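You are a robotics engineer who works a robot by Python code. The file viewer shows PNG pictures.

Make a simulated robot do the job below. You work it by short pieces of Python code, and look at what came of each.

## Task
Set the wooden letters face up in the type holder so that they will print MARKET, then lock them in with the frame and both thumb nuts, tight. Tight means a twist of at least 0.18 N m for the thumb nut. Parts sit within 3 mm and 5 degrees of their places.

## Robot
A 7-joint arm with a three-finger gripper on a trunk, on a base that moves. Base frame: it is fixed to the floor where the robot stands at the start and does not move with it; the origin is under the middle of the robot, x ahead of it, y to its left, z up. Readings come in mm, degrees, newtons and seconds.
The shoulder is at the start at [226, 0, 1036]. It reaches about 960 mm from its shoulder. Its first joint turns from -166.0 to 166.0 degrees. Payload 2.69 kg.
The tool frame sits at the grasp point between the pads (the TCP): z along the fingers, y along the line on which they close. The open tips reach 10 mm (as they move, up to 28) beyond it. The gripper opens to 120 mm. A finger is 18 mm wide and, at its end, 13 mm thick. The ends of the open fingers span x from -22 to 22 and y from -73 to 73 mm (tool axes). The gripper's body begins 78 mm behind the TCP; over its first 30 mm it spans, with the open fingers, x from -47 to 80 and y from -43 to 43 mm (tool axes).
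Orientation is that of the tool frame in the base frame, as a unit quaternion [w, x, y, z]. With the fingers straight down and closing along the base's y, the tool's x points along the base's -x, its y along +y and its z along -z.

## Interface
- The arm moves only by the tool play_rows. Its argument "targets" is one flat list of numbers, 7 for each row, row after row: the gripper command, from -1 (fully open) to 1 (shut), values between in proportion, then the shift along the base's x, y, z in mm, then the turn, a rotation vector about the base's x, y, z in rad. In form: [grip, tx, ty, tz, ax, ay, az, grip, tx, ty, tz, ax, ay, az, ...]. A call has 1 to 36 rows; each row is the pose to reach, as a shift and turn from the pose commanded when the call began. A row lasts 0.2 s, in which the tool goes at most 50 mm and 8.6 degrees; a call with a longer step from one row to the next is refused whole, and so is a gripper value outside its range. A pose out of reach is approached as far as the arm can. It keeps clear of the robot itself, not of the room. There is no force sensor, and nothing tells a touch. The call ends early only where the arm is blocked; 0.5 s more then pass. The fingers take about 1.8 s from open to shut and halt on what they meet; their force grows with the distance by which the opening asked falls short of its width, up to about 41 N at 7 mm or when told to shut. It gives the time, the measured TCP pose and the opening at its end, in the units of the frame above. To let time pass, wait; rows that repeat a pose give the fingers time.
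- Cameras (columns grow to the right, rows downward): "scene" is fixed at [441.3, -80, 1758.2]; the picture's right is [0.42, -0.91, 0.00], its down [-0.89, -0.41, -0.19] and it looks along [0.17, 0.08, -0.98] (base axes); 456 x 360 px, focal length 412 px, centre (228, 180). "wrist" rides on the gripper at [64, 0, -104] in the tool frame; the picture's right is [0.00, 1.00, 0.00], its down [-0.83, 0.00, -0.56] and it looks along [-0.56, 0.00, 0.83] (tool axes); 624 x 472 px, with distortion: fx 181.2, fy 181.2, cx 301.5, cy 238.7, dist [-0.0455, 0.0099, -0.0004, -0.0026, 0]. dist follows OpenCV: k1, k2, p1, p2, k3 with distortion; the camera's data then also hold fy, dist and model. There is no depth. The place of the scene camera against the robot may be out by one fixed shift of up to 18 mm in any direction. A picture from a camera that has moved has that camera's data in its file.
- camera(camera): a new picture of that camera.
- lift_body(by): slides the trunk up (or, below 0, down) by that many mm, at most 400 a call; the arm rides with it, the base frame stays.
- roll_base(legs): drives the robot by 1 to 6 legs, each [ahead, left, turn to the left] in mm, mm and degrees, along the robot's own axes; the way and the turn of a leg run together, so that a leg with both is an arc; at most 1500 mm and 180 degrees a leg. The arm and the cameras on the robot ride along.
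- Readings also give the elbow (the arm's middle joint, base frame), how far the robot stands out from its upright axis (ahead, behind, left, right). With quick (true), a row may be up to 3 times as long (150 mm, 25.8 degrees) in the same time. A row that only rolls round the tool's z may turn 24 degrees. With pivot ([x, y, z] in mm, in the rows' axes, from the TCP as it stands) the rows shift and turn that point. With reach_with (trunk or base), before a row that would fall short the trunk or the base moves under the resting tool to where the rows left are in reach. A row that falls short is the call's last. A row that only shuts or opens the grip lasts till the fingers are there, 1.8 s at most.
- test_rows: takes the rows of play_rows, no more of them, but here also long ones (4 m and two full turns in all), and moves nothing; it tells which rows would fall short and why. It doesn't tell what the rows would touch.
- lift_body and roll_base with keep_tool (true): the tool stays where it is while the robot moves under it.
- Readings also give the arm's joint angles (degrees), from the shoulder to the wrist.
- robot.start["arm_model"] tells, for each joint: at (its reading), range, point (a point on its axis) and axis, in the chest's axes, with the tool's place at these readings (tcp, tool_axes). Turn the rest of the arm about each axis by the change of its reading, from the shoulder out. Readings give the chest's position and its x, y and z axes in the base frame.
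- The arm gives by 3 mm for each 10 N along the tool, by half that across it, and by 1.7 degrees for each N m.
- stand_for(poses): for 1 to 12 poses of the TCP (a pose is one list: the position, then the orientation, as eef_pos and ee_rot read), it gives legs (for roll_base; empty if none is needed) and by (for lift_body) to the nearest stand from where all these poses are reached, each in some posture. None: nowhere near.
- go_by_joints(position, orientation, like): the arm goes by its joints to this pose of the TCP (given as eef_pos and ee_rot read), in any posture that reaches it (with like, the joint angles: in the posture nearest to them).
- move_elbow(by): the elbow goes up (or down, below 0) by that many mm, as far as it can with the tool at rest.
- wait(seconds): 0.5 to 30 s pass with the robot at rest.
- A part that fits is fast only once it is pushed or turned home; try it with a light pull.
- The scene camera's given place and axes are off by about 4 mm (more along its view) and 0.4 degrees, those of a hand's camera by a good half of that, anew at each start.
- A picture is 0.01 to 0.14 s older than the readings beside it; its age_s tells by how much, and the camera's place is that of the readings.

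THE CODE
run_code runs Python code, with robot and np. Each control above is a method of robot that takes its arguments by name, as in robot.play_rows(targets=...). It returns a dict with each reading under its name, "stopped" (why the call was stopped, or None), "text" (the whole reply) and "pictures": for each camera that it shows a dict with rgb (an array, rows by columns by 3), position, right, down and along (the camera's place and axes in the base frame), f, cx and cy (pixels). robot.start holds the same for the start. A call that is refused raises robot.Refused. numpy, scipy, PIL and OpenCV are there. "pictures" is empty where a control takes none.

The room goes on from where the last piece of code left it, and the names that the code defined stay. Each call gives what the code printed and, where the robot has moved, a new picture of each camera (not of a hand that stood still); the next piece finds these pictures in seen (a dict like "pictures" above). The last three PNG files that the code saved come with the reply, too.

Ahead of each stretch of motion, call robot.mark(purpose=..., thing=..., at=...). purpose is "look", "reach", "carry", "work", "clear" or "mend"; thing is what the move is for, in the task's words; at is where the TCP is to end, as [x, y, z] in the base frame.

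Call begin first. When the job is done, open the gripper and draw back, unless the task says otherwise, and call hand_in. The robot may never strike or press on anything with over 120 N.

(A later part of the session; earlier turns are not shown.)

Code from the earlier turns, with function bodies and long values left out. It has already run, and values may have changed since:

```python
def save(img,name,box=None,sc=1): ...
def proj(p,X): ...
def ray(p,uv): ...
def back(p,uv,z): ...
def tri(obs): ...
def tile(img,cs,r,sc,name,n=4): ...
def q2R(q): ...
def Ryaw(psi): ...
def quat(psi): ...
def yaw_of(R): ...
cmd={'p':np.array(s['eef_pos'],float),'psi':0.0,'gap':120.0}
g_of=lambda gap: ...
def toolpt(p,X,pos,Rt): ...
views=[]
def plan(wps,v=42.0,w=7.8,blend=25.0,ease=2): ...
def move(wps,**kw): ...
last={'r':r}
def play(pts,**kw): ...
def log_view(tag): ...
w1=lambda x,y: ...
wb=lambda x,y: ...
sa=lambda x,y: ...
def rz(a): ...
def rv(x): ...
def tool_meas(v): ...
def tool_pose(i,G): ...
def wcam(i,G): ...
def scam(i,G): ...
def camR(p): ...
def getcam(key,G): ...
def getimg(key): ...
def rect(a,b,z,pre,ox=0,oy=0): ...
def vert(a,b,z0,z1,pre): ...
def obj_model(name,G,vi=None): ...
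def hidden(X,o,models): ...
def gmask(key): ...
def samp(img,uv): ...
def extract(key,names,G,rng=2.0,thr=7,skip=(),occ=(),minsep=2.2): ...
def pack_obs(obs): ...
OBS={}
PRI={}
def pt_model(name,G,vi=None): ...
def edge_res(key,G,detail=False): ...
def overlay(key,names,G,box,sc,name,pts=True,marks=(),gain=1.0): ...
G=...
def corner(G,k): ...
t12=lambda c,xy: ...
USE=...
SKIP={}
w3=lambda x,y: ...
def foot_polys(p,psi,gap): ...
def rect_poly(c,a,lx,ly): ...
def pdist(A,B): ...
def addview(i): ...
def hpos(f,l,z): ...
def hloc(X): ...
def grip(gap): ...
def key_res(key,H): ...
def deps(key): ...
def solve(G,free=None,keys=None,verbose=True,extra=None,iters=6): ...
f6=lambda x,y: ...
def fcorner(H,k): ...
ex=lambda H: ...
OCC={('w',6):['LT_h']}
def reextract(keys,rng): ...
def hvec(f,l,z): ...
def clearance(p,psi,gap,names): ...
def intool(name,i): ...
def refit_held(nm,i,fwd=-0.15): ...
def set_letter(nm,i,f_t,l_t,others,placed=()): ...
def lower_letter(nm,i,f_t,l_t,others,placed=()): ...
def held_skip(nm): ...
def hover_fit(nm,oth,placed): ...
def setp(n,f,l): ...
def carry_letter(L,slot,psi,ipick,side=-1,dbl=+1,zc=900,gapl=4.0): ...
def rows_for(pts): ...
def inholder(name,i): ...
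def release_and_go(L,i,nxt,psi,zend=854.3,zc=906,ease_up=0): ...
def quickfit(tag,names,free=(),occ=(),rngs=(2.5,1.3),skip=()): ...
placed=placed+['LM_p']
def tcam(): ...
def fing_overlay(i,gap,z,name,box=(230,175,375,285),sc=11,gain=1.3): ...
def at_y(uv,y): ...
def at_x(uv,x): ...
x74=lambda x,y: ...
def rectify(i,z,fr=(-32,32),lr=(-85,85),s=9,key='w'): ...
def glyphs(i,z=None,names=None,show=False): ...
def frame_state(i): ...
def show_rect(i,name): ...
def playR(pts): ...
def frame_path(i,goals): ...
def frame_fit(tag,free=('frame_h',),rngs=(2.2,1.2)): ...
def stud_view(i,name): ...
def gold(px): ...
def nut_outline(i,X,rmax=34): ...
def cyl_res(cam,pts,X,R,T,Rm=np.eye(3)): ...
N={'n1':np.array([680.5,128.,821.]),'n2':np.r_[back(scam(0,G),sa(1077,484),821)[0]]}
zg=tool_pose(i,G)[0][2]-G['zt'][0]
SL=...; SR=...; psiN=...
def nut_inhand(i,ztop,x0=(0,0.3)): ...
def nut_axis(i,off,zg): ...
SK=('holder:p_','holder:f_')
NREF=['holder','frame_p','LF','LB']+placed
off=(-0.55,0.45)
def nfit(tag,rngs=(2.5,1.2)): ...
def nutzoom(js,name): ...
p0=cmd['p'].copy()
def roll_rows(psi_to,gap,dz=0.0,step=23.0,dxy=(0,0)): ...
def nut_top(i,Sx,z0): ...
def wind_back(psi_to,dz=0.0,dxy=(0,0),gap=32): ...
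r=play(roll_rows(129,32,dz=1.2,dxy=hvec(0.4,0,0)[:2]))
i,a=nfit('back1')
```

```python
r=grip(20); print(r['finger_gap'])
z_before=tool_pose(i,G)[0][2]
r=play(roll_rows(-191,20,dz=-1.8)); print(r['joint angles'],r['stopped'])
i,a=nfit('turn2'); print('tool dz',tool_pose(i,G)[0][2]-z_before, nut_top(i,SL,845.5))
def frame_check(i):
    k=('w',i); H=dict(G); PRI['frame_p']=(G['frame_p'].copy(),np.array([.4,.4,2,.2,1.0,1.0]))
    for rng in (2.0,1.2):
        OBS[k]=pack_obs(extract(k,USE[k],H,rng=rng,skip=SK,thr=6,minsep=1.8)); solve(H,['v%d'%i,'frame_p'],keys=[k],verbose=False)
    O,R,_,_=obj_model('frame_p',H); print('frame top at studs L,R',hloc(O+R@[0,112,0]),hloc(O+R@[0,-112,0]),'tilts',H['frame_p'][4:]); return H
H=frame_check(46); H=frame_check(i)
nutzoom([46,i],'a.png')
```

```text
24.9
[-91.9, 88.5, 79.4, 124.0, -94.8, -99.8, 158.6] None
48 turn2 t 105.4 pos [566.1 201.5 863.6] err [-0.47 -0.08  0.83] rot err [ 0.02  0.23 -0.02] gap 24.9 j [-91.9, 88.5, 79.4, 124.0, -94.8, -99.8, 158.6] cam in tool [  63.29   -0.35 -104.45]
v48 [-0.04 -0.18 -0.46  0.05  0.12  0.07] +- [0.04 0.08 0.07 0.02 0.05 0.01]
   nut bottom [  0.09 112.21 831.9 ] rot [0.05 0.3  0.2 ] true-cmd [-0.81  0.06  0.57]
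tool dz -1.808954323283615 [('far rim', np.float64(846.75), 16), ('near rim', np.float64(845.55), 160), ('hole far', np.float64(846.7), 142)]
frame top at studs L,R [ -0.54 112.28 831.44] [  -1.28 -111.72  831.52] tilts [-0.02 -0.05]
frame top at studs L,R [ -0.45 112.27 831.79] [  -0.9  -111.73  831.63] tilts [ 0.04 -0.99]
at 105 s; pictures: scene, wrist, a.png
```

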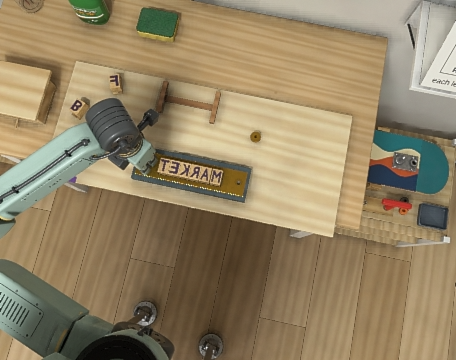

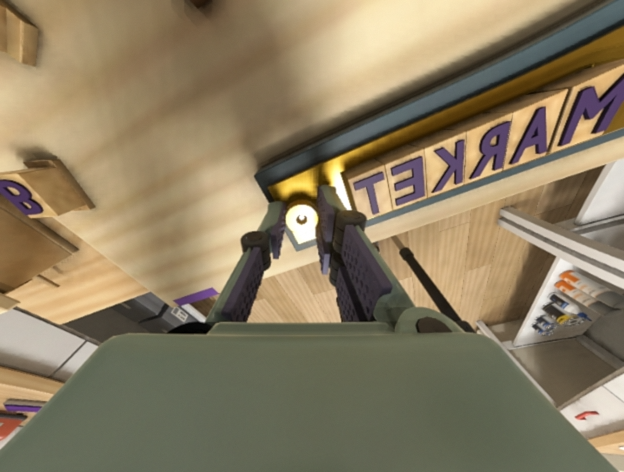

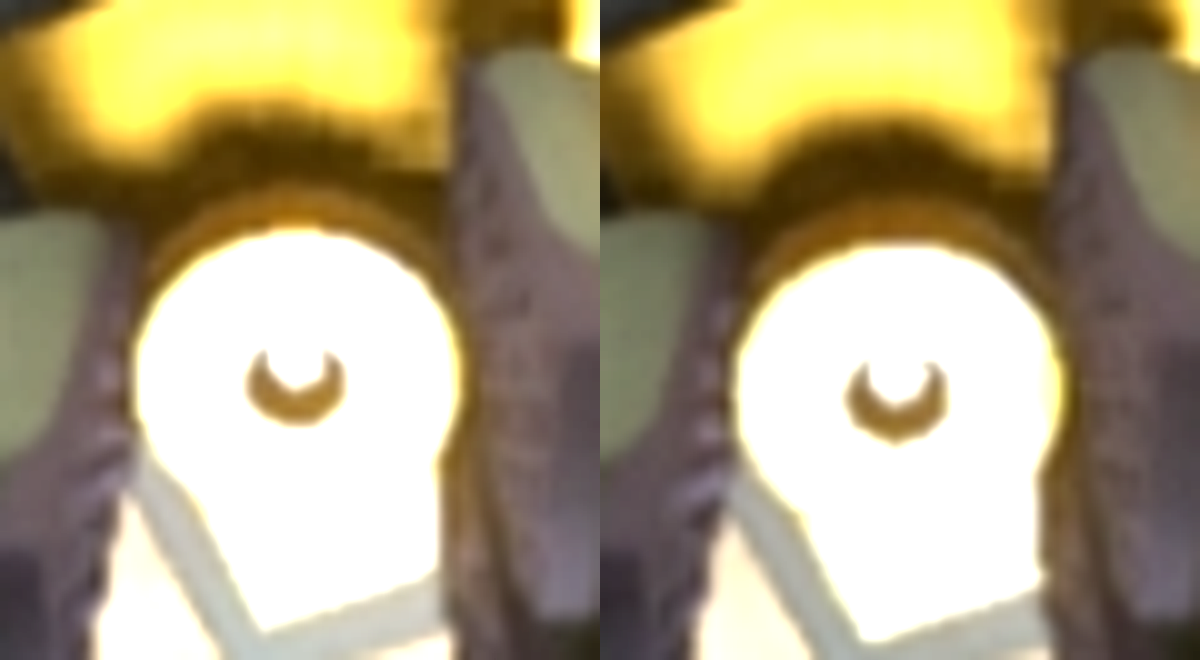

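```python
def stroke(tag,Sx,psi_hi,psi_lo,gap=20,up=0.8,down=0.9,z0=845):
    grip(32); r=play(roll_rows(psi_hi,32,dz=up))
    if r['stopped']: return None
    r=grip(gap); g=r['finger_gap']
    r=play(roll_rows(psi_lo,gap,dz=-down)); print('gap',g,r['finger_gap'],r['joint angles'],r['stopped'])
    i,a=nfit(tag); print(nut_top(i,Sx,z0)); frame_check(i); return i
i=stroke('turn3',SL,129,-191,up=1.2)
nutzoom([48,i],'a.png')
```

```text
gap 24.9 24.9 [-92.2, 88.1, 79.3, 124.2, -94.5, -99.8, 158.8] None
49 turn3 t 113.7 pos [566.  202.3 863.4] err [-0.57  0.72  0.33] rot err [ 0.    0.   -0.14] gap 24.9 j [-92.2, 88.1, 79.3, 124.2, -94.5, -99.8, 158.8] cam in tool [  63.56    1.35 -102.3 ]
v49 [-0.23  0.11  0.23 -0.01  0.06 -0.01] +- [0.04 0.08 0.07 0.02 0.05 0.01]
   nut bottom [  0.02 112.49 831.3 ] rot [ 0.02 -0.    0.04] true-cmd [-1.04  0.38 -0.32]
[('far rim', np.float64(847.95), 16), ('near rim', np.float64(843.7), 177), ('hole far', np.float64(844.75), 155)]
frame top at studs L,R [ -0.45 112.51 830.96] [  -1.59 -111.49  830.82] tilts [ 0.04 -0.48]
at 114 s; pictures: scene, wrist, a.png
```

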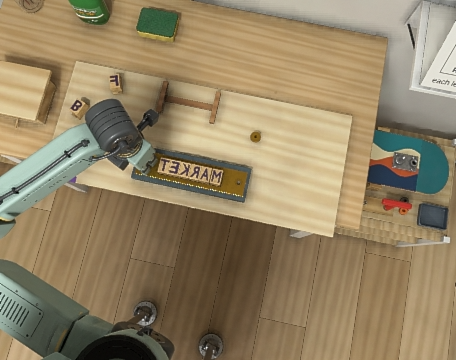

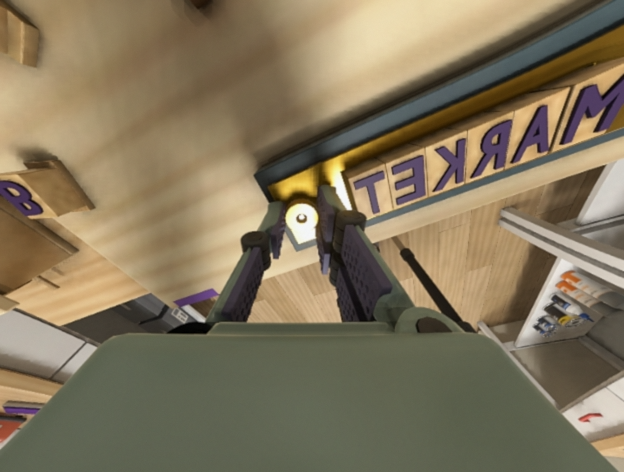

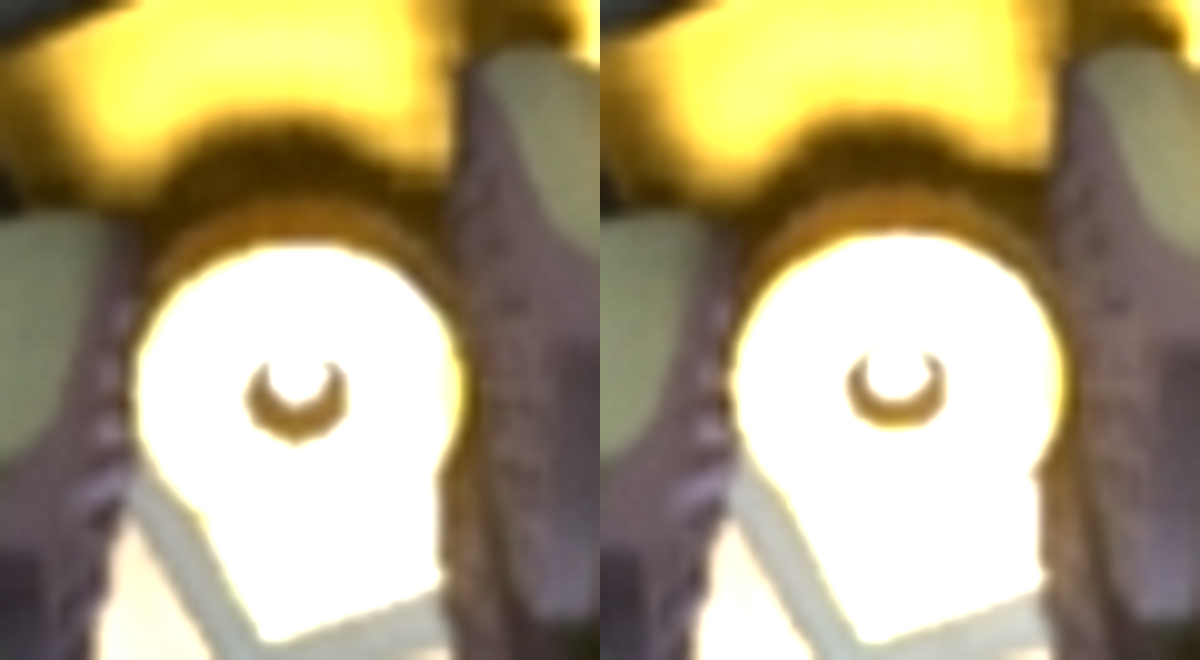

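```python
p=cmd['p'].copy(); n=N['n2']
robot.mark(purpose='clear',thing='thumb nut',at=[round(p[0],1),round(p[1],1),893])
grip(32)
wps=[((p[0],p[1],896),cmd['psi']+8,33),((n[0],n[1],892),96,42),((n[0],n[1],839.6),96,42)]
robot.mark(purpose='reach',thing='second thumb nut',at=[round(n[0],1),round(n[1],1),840.5])
try: r=play(plan(wps,v=34,w=17,blend=10,ease=3))
except robot.Refused as e:
    print('refused',e); r=play(plan(wps,v=34,w=8.3,blend=10,ease=2))
print(r['text'])
v=log_view('atNut2'); i=len(views)-1; addview(i); k=('w',i); USE[k]=['holder','frame_p']+placed; OCC[k]=[]; SKIP[k]=SK
for rng in (3,1.3):
    reextract([k],rng); solve(G,['v%d'%i],keys=[k])
pp,Rt=tool_pose(i,G); print(pp,pp-cmd['p'],Rt.T@(n-pp)); H=frame_check(i)
overlay(k,USE[k],G,(230,60,624,325),4,'a.png',pts=False,marks=[n])
```

```text
refused row 3 steps farther than a row can; nothing moved
t: 122.6
eef_pos: [736.3, -6.8, 841.2]
ee_rot: [-0.001, 0.743, -0.67, -0.002]
finger_gap: 41.3
joint angles: [-49.3, 106.6, 98.0, 101.3, -104.9, -79.4, -145.3]
elbow: [477.0, 240.0, 1137.5]
joints allow a turn about the tool's z of: [320.0, -30.0]
trunk travel left (down, up): [-613.0, 0.0]
robot x, y, heading: [0.1, 0.8, 0.1]
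stands out: [787.0, 306.0, 316.0, 306.0]
chest position: [125.8, 0.5, 1037.6]
chest axes: [[1.0, 0.0, -0.0002], [0.0, 1.0, 0.0], [0.0002, 0.0, 1.0]]
50 atNut2 t 122.6 pos [736.3  -6.8 841.2] err [ 0.37 -0.1   1.6 ] rot err [ 0.24  0.09 -0.09] gap 41.3 j [-49.3, 106.6, 98.0, 101.3, -104.9, -79.4, -145.3] cam in tool [  63.55    0.52 -105.07]
v50 [ 0.1  -0.47 -0.32 -0.05 -0.01  0.08] +- [0.18 0.2  0.27 0.08 0.08 0.08]
v50 [ 0.26 -0.47 -0.29 -0.05  0.    0.09] +- [0.17 0.2  0.26 0.08 0.08 0.08]
[736.14  -7.11 841.44] [ 0.21 -0.41  1.84] [-0.36  0.12 21.47]
frame top at studs L,R [ -0.53 111.63 833.16] [  -0.77 -112.37  831.99] tilts [ 0.3  -0.25]
at 123 s; pictures: scene, wrist, a.png
```

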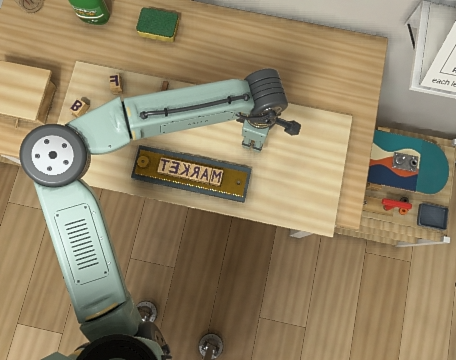

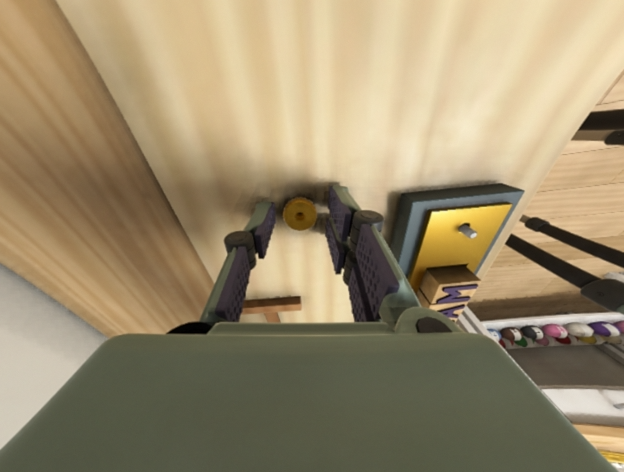

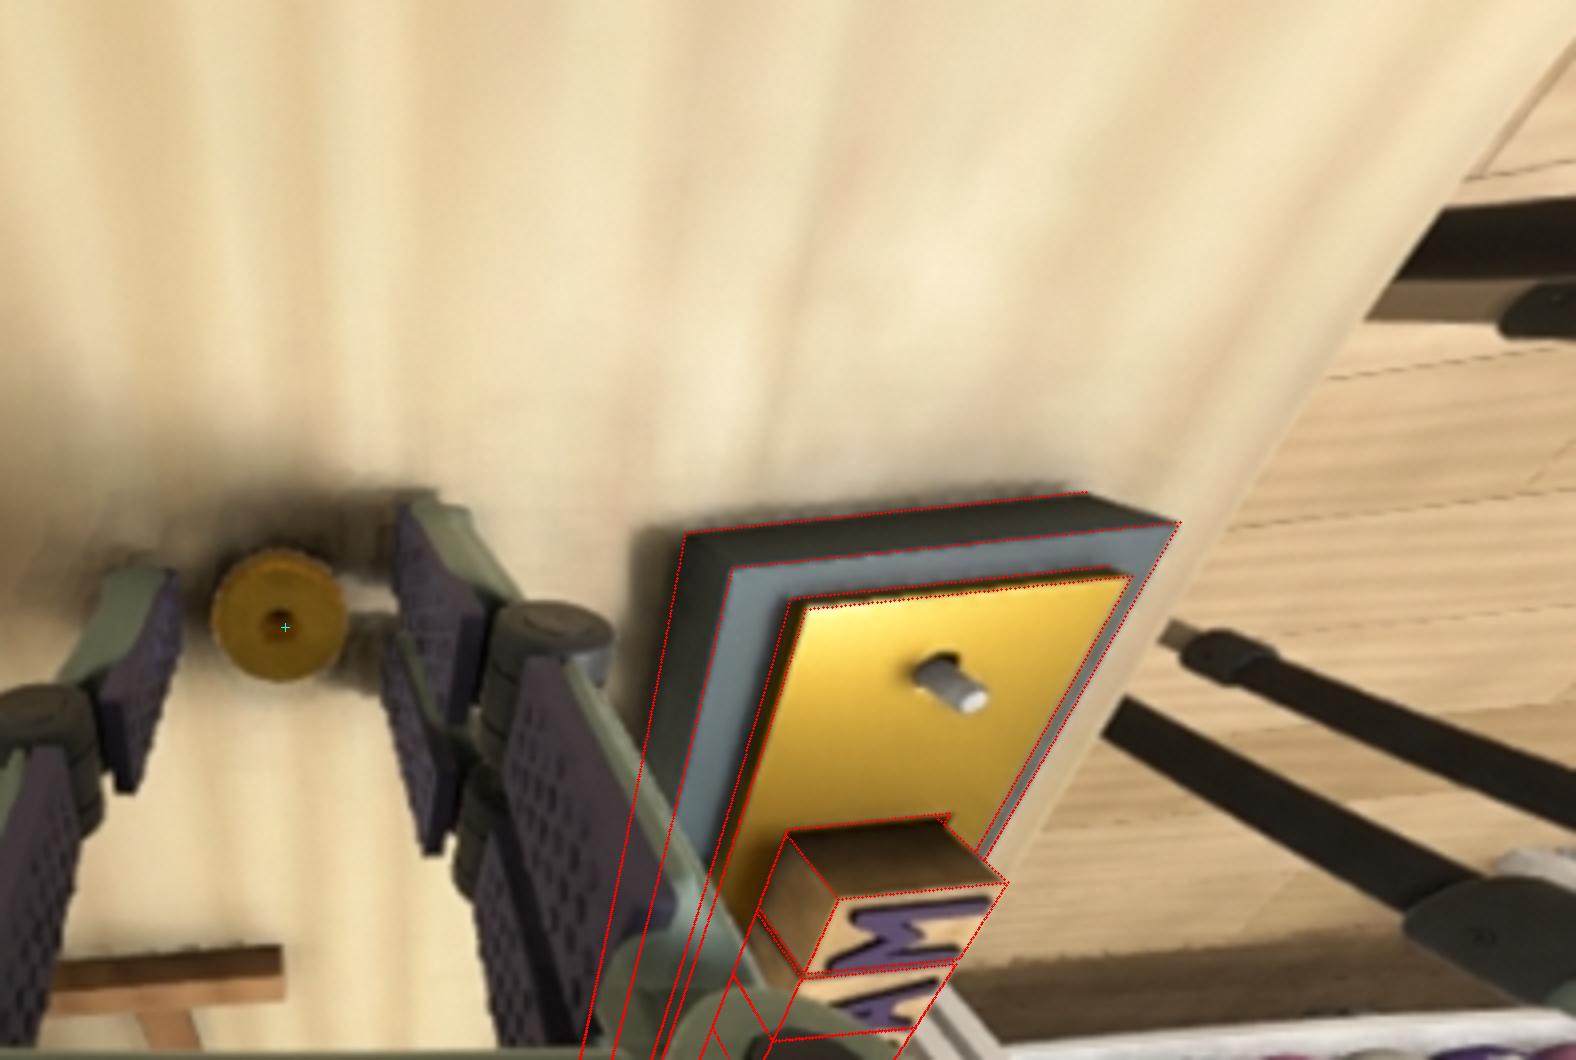

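```python
r=grip(17); print('gap',r['finger_gap']); assert 21<r['finger_gap']<27
zg=pp[2]-G['zt'][0]; print(zg)
robot.mark(purpose='carry',thing='second thumb nut',at=[round(SR[0],1),round(SR[1],1),round(836+zg,1)])
p0=cmd['p'].copy(); psiN=96
r=move([((p0[0],p0[1],886),96,17),((SR[0]+.5,SR[1]+.3,886),psiN,17),((SR[0]+.5,SR[1]+.3,SR[2]+zg+2.8),psiN,17)],v=32,blend=8,ease=3)
print(r['text'])
NREF=['holder','frame_p']+placed
i,a=nfit('hoverNut2')
print(nut_inhand(i,zg-11.1))
nutzoom([42,i],'a.png'); overlay(('w',i),NREF,G,(200,60,420,325),5,'b.png',pts=True,marks=[SR])
```

```text
gap 24.5
32.59426493823639
t: 126.1
eef_pos: [617.3, -18.1, 878.8]
ee_rot: [-0.001, 0.743, -0.67, -0.002]
finger_gap: 24.5
joint angles: [-61.5, 109.4, 87.2, 124.3, -107.7, -81.6, -157.8]
elbow: [420.0, 279.5, 1158.4]
joints allow a turn about the tool's z of: [330.0, -20.0]
trunk travel left (down, up): [-613.0, 0.0]
robot x, y, heading: [0.1, 0.8, 0.1]
stands out: [665.0, 306.0, 353.0, 306.0]
chest position: [125.2, 0.9, 1035.0]
chest axes: [[1.0, 0.0, 0.0], [0.0, 1.0, 0.0001], [0.0, -0.0001, 1.0]]
51 hoverNut2 t 126.1 pos [617.3 -18.1 878.8] err [ 1.65 -0.99  1.76] rot err [ 0.24  0.09 -0.09] gap 24.5 j [-61.5, 109.4, 87.2, 124.3, -107.7, -81.6, -157.8] cam in tool [  64.06    1.38 -104.48]
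v51 [-0.78  0.47 -0.45 -0.02 -0.03  0.23] +- [0.13 0.16 0.27 0.09 0.1  0.06]
   nut bottom [   0.13 -111.87  845.95] rot [0.14 0.05 0.27] true-cmd [-0.03 -0.7   1.5 ]
(array([-0.12,  1.12, 12.36]), np.float64(0.33918116170679197))
at 126 s; pictures: scene, wrist, a.png, b.png
```

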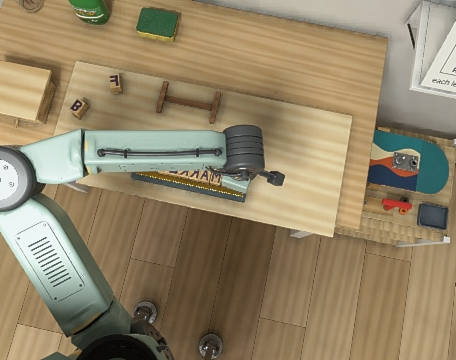

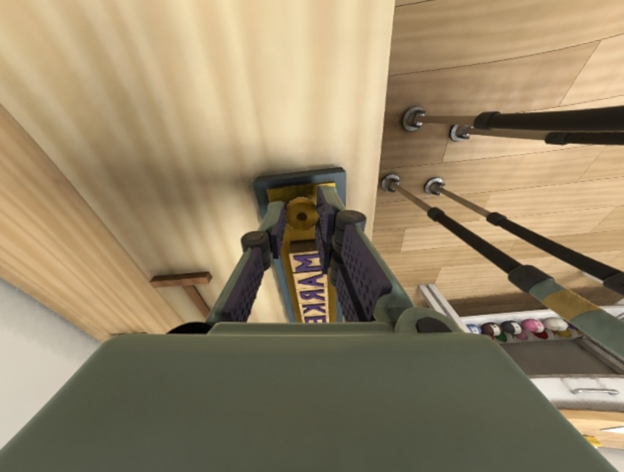

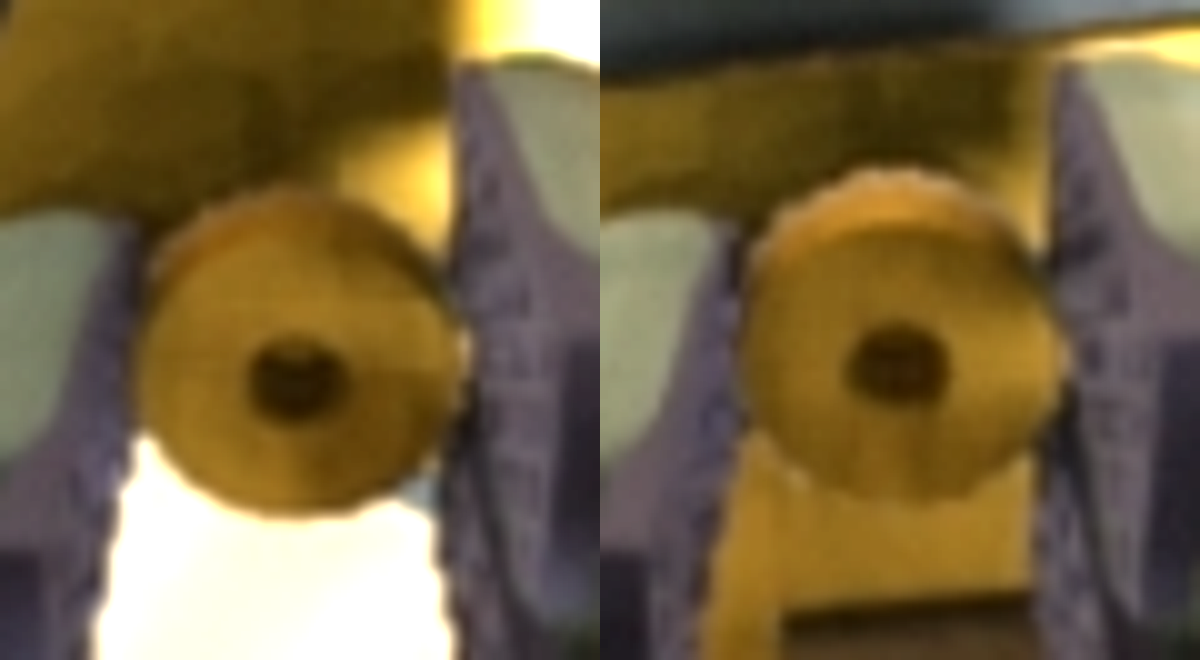

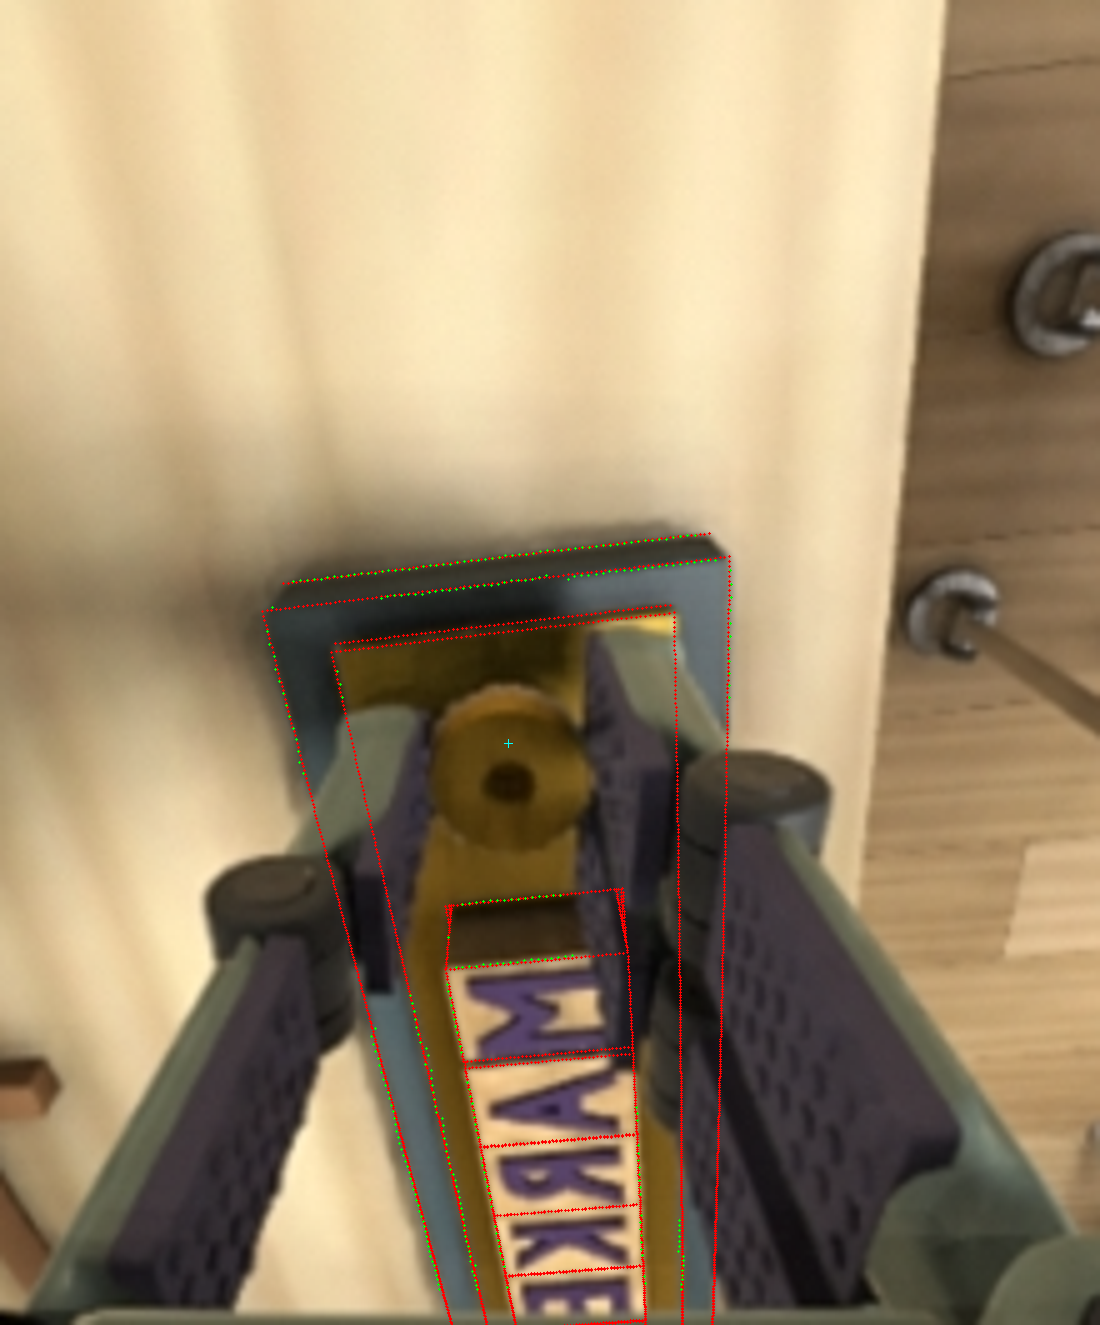

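```python
off=(0.1,0.55); a,_=nut_axis(i,off,zg); S=hloc(SR); print(a,S)
p0=cmd['p'].copy(); d=np.array([(S[0]-a[0])*.6,(S[1]-a[1])*.6,838.6-a[2]])
play([(p0+hvec(d[0],d[1],d[2]*t),psiN,17) for t in (.2,.5,.8,1)])
i,a=nfit('onStudR')
if a[2]<840.2:
    p0=cmd['p'].copy(); d=np.array([(S[0]-a[0])*.5,(S[1]-a[1])*.5,835.0-a[2]])
    play([(p0+hvec(d[0],d[1],d[2]*t),psiN,17) for t in (.5,1)])
    i,a=nfit('onStudR2')
nutzoom([51,i],'a.png')
```

```text
[  -0.05 -112.51  845.95] [  -0.   -112.03  841.65]
52 onStudR t 127.2 pos [616.7 -16.3 869.9] err [1.09 0.53 0.21] rot err [ 0.24  0.09 -0.09] gap 24.5 j [-61.4, 108.8, 88.2, 124.6, -106.6, -81.1, -158.1] cam in tool [  64.46    0.51 -103.88]
v52 [-0.61 -0.6   0.26 -0.03 -0.05  0.19] +- [0.11 0.16 0.24 0.09 0.09 0.06]
   nut bottom [   0.08 -111.97  837.45] rot [0.12 0.06 0.22] true-cmd [ 0.07 -0.43  0.35]
53 onStudR2 t 127.9 pos [614.3 -18.  867.5] err [-1.28 -1.13  0.26] rot err [ 0.16  0.01 -0.09] gap 24.5 j [-61.4, 108.6, 88.4, 124.8, -106.3, -80.9, -158.1] cam in tool [  63.25   -1.07 -105.78]
v53 [ 0.67  0.27  0.12 -0.02 -0.07  0.16] +- [0.11 0.14 0.24 0.09 0.09 0.06]
   nut bottom [  -0.34 -111.92  835.93] rot [0.15 0.01 0.19] true-cmd [-0.33 -0.36  1.28]
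at 128 s; pictures: scene, wrist, a.png
```

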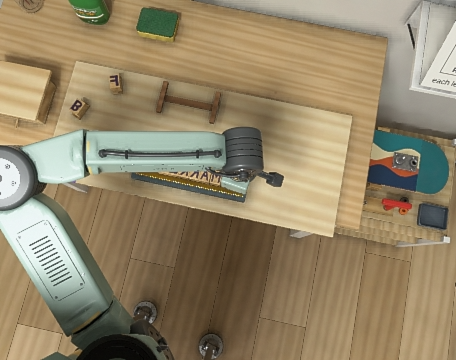

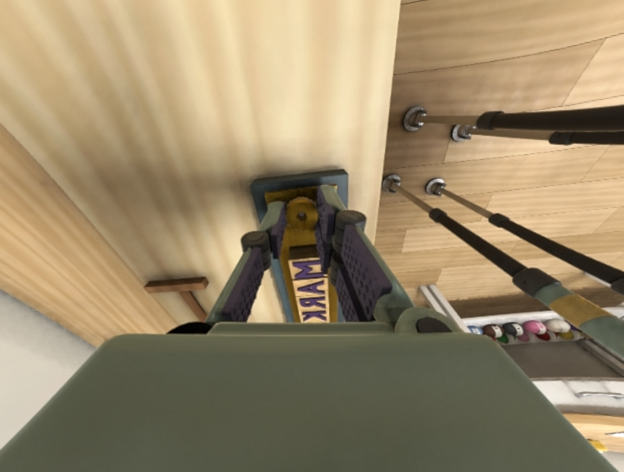

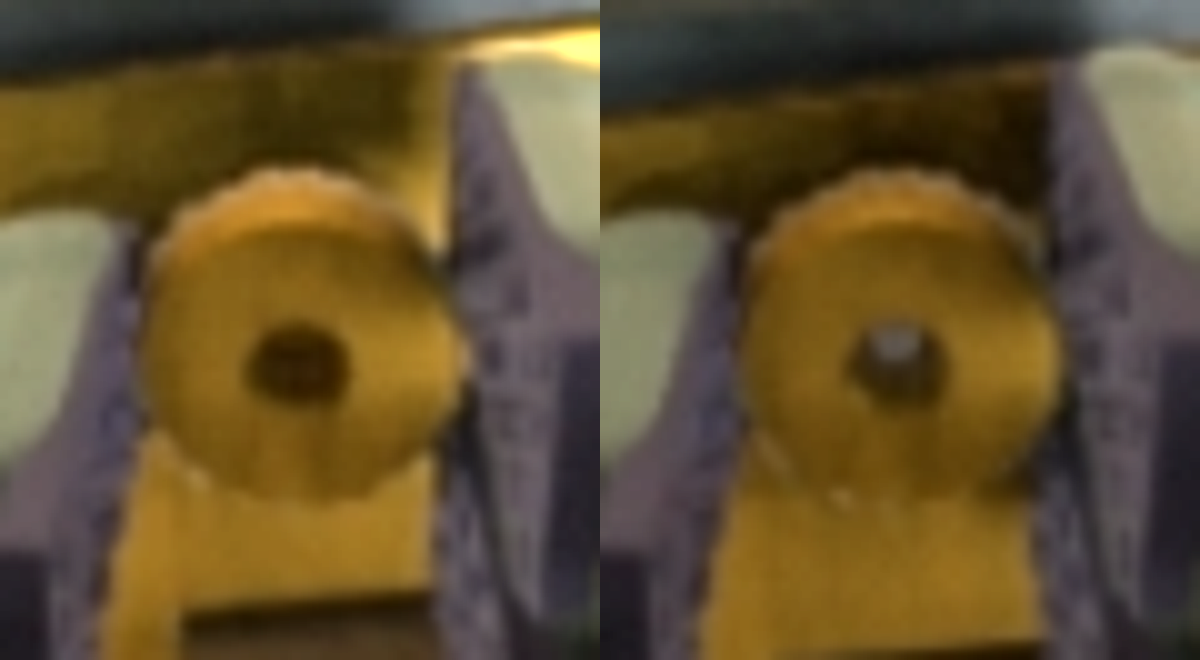

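```python
robot.mark(purpose='work',thing='second thumb nut',at=[round(SR[0],1),round(SR[1],1),864])
r=play(roll_rows(-224,17,dz=-2.8)); print(r['joint angles'],r['stopped'])
i,a=nfit('turnR1'); print(nut_top(i,SR,846)); i1=i
if 833.5<a[2]<835.3 and not r['stopped']:
    i=stroke('turnR2',SR,96,-224,up=0.6,down=1.4)
nutzoom([i1,i],'a.png'); overlay(('w',i),NREF,G,(200,100,560,325),4.4,'b.png',pts=True)
```

```text
[-59.7, 90.6, 79.8, 125.0, -96.3, -97.9, 157.9] None
54 turnR1 t 131.3 pos [615.8 -17.5 868.3] err [ 0.22 -0.63  3.86] rot err [ 0.06 -0.15  0.31] gap 24.5 j [-59.7, 90.6, 79.8, 125.0, -96.3, -97.9, 157.9] cam in tool [  63.58   -1.01 -102.73]
v54 [-0.65 -0.11  0.65  0.04  0.04  0.1 ] +- [0.18 0.16 0.28 0.09 0.1  0.08]
   nut bottom [  -0.11 -112.29  835.68] rot [ 0.02 -0.15  0.56] true-cmd [-0.33 -0.29  3.83]
[('far rim', np.float64(846.75), 27), ('near rim', np.float64(847.3), 67), ('hole far', np.float64(848.25), 103)]
at 131 s; pictures: scene, wrist, a.png, b.png
```

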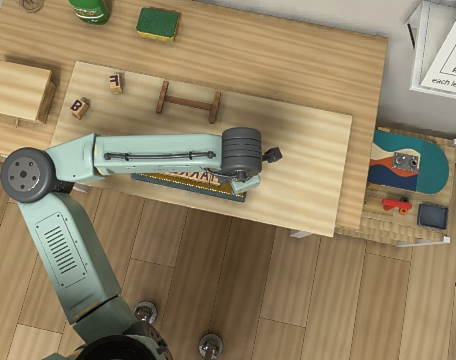

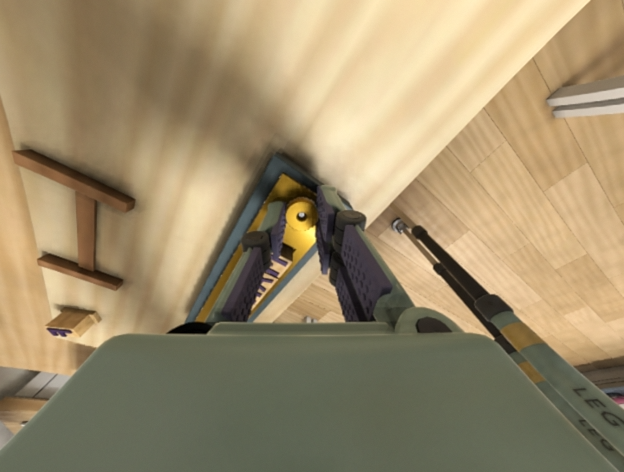

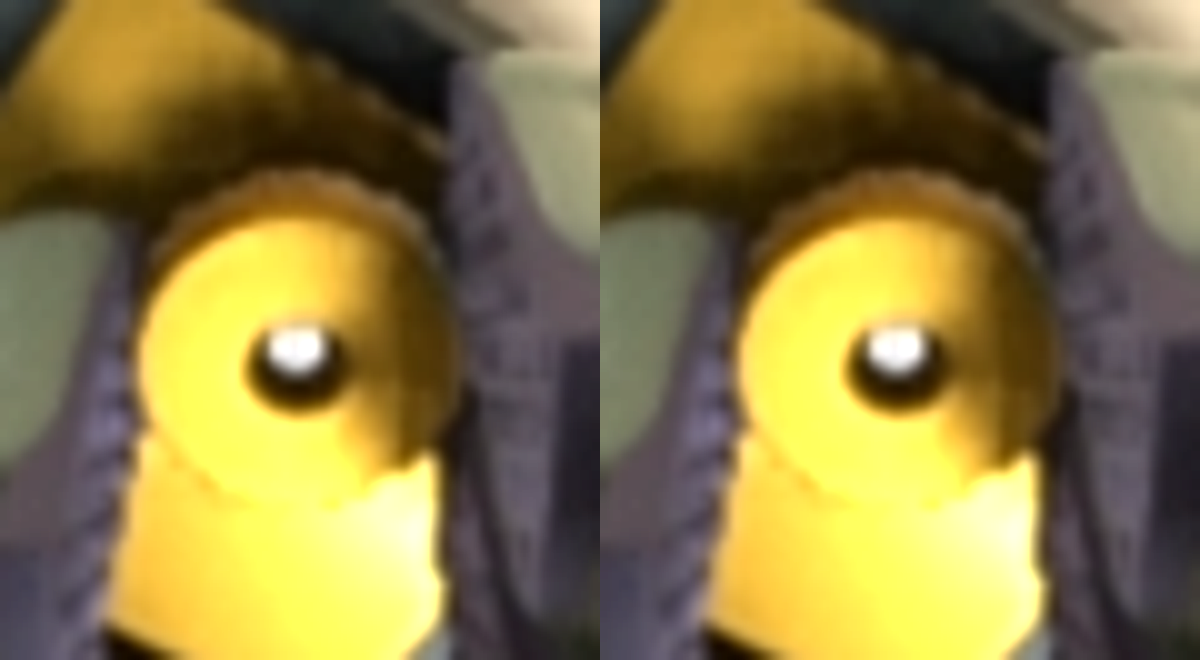

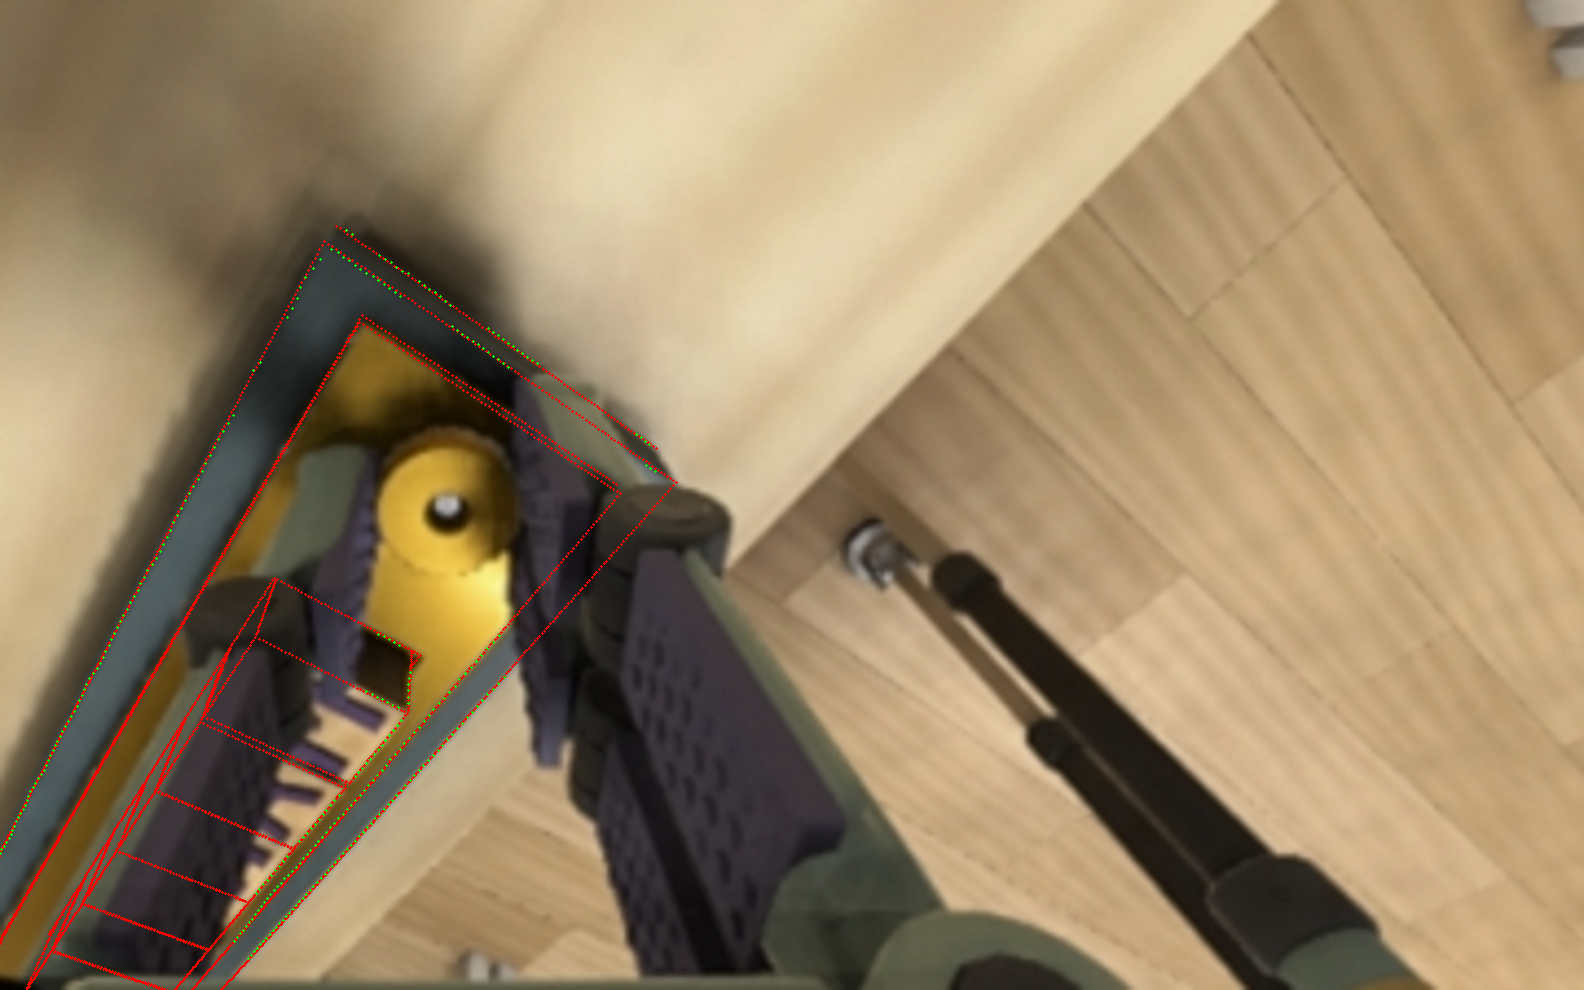

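```python
i=stroke('turnR2',SR,96,-224,up=2.0,down=2.4,z0=846)
nutzoom([i1,i],'a.png')
```

```text
gap 24.8 24.2 [-59.5, 90.4, 80.0, 124.8, -96.1, -98.2, 158.3] None
55 turnR2 t 139.4 pos [615.9 -16.9 866.3] err [ 0.32 -0.03  2.26] rot err [ 0.19  0.17 -0.2 ] gap 24.2 j [-59.5, 90.4, 80.0, 124.8, -96.1, -98.2, 158.3] cam in tool [  64.82   -0.61 -102.79]
v55 [-0.93 -0.4   0.4   0.03  0.04  0.17] +- [0.19 0.16 0.29 0.09 0.1  0.08]
   nut bottom [  -0.27 -112.27  833.53] rot [0.27 0.24 0.14] true-cmd [-0.31 -0.46  2.09]
[('far rim', np.float64(847.0), 25), ('near rim', np.float64(846.7), 72), ('hole far', np.float64(847.65), 105)]
frame top at studs L,R [  0.21 111.64 830.56] [  -0.52 -112.34  833.09] tilts [-0.65  0.11]
at 139 s; pictures: scene, wrist, a.png
```

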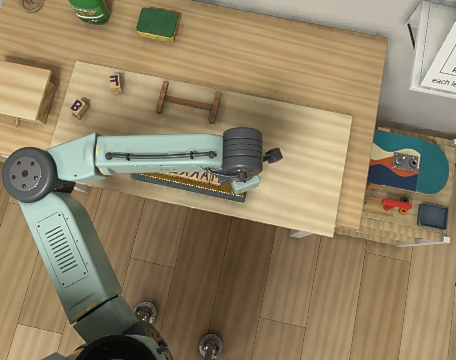

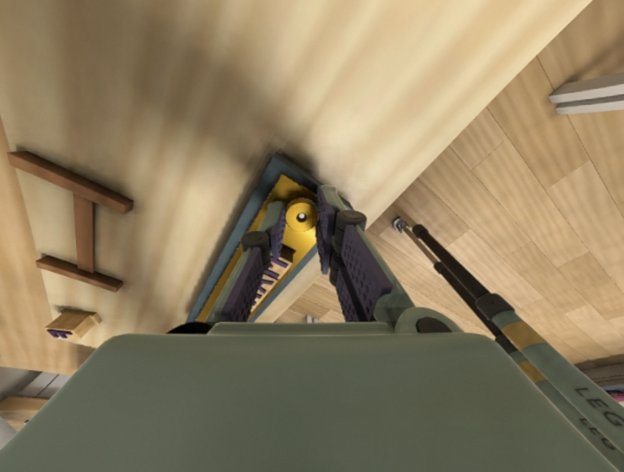

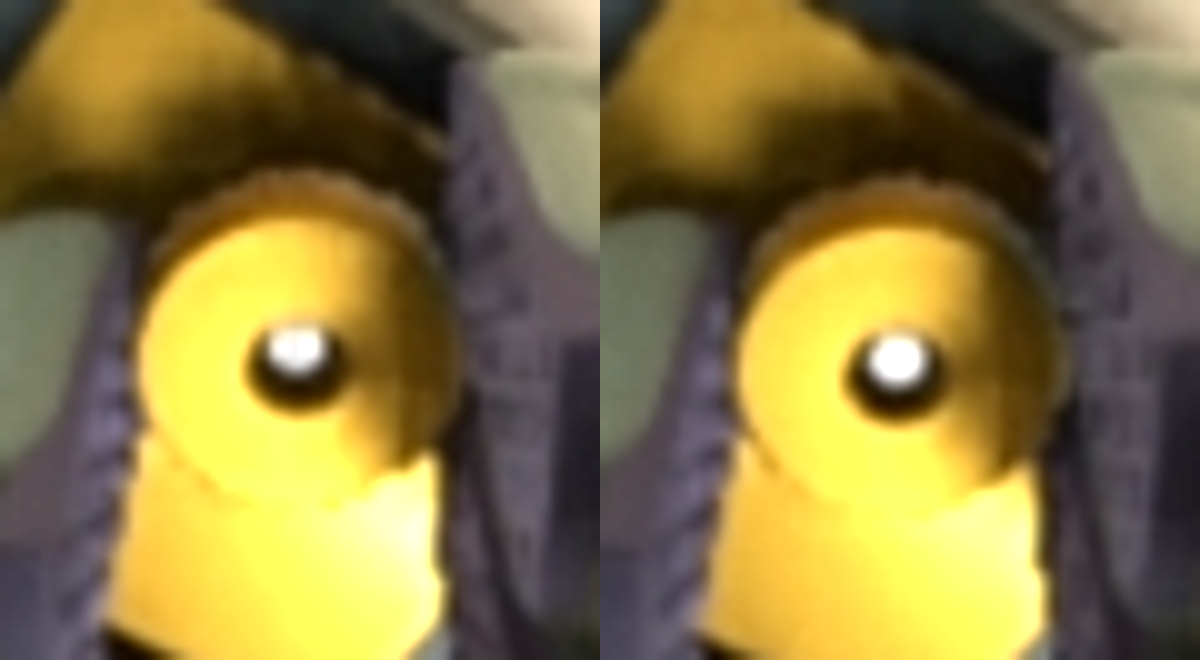

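```python
i2=i
i=stroke('turnR3',SR,96,-224,up=1.4,down=1.6,z0=845)
nutzoom([i2,i],'a.png')
```

```text
gap 25.0 25.0 [-59.3, 87.9, 78.8, 125.1, -94.7, -100.3, 158.1] None
56 turnR3 t 147.8 pos [614.7 -16.8 863.5] err [-0.88  0.07 -0.34] rot err [-0.04 -0.11 -0.16] gap 25.0 j [-59.3, 87.9, 78.8, 125.1, -94.7, -100.3, 158.1] cam in tool [  64.98   -0.68 -105.08]
v56 [-0.09 -0.17  1.06  0.04  0.03  0.09] +- [0.19 0.16 0.29 0.09 0.1  0.08]
   nut bottom [  -0.32 -112.22  832.49] rot [-0.05 -0.08  0.09] true-cmd [-0.49 -0.19  1.24]
[('far rim', np.float64(845.3), 29), ('near rim', np.float64(846.15), 74), ('hole far', np.float64(846.7), 100)]
frame top at studs L,R [ -0.04 111.65 830.19] [  -0.44 -112.33  833.  ] tilts [-0.72  0.05]
at 148 s; pictures: scene, wrist, a.png
```

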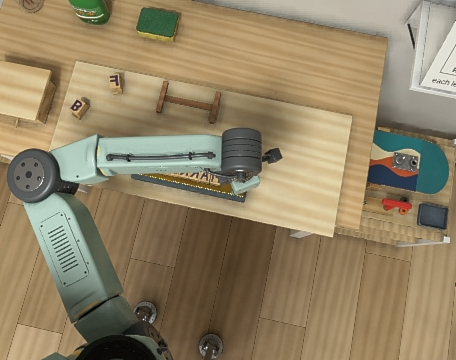

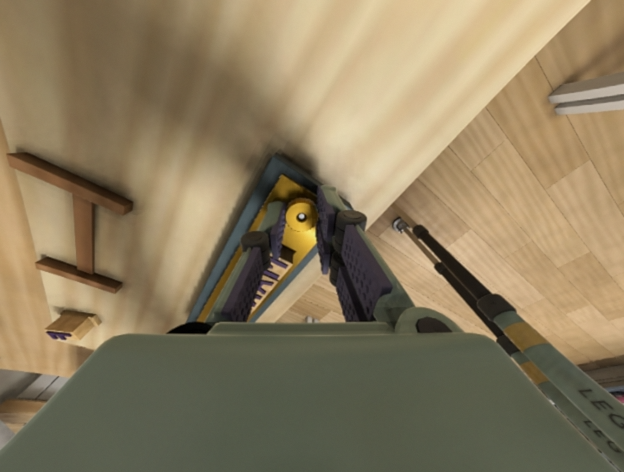

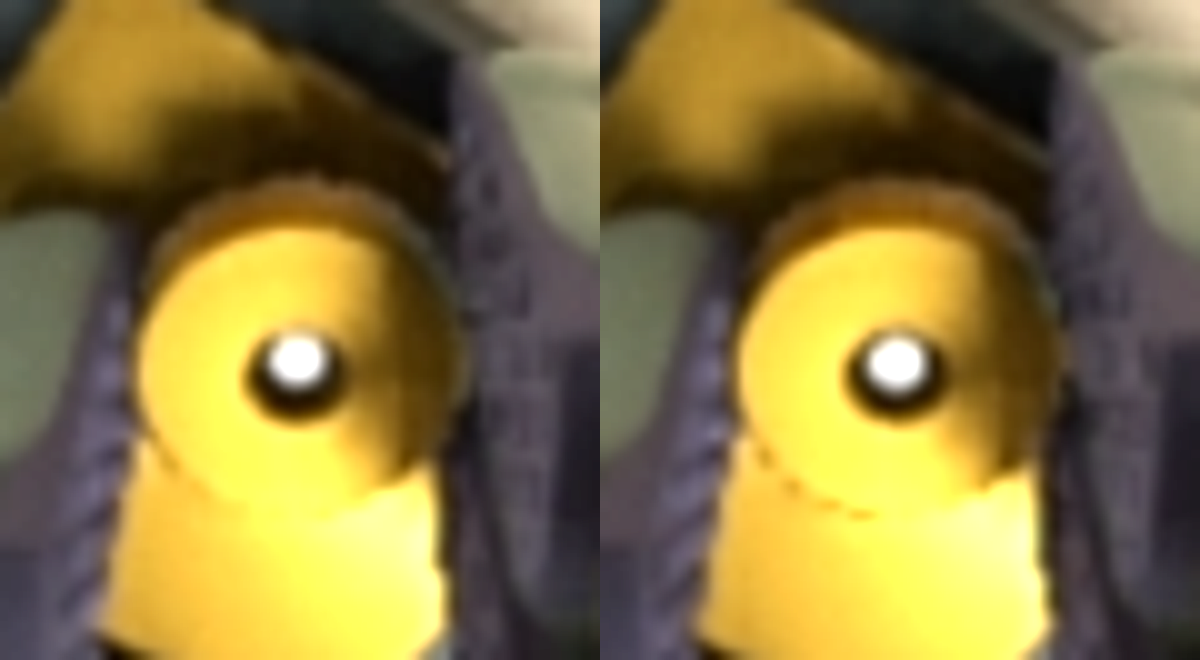

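```python
for j in (51,53,54): frame_check(j)
js=[i]
for t in ('turnR4','turnR5'):
    i=stroke(t,SR,96,-224,up=0.8,down=1.3,z0=844.5); js.append(i)
    lag=nut_axis(i,off,zg)[1][2]; print('lag',lag)
    if lag>0.75: break
nutzoom(js,'a.png')
```

```text
frame top at studs L,R [ -0.83 111.74 830.71] [  -0.74 -112.26  832.06] tilts [-0.34 -0.01]
frame top at studs L,R [ -1.23 111.67 832.45] [  -0.82 -112.33  832.07] tilts [ 0.1 -0. ]
frame top at studs L,R [ -0.02 111.67 830.78] [  -0.55 -112.32  832.69] tilts [-0.49  0.05]
gap 24.6 24.6 [-59.3, 88.0, 79.1, 125.1, -94.7, -100.2, 158.1] None
57 turnR4 t 156.2 pos [616.5 -16.7 863.4] err [0.92 0.17 0.06] rot err [ 0.15  0.06 -0.05] gap 24.6 j [-59.3, 88.0, 79.1, 125.1, -94.7, -100.2, 158.1] cam in tool [  63.1    -0.34 -103.46]
v57 [-1.09 -0.63  0.64  0.03  0.04  0.14] +- [0.18 0.16 0.28 0.09 0.1  0.08]
   nut bottom [  -0.43 -111.94  831.17] rot [0.1  0.16 0.19] true-cmd [-0.49 -0.03  0.43]
[('far rim', np.float64(845.85), 25), ('near rim', np.float64(845.05), 76), ('hole far', np.float64(845.8), 106)]
frame top at studs L,R [  0.08 111.66 830.17] [  -0.48 -112.32  833.  ] tilts [-0.72  0.03]
lag 0.19397073400837966
gap 24.9 24.3 [-59.3, 87.9, 79.1, 125.2, -94.5, -100.2, 157.7] None
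58 turnR5 t 165.0 pos [616.1 -16.4 862.1] err [ 0.52  0.47 -0.74] rot err [ 0.21 -0.09  0.21] gap 24.3 j [-59.3, 87.9, 79.1, 125.2, -94.5, -100.2, 157.7] cam in tool [  62.42    0.43 -104.6 ]
v58 [-0.25 -0.87  1.01  0.02  0.02  0.07] +- [0.18 0.16 0.28 0.09 0.1  0.08]
   nut bottom [  -0.31 -111.99  830.76] rot [ 0.12 -0.09  0.43] true-cmd [-0.52 -0.06  0.51]
[('far rim', np.float64(844.05), 27), ('near rim', np.float64(844.7), 81), ('hole far', np.float64(845.5), 115)]
frame top at studs L,R [ -0.08 111.72 830.57] [  -0.42 -112.27  832.69] tilts [-0.54 -0.03]
lag 0.431819250076873
at 165 s; pictures: scene, wrist, a.png
```

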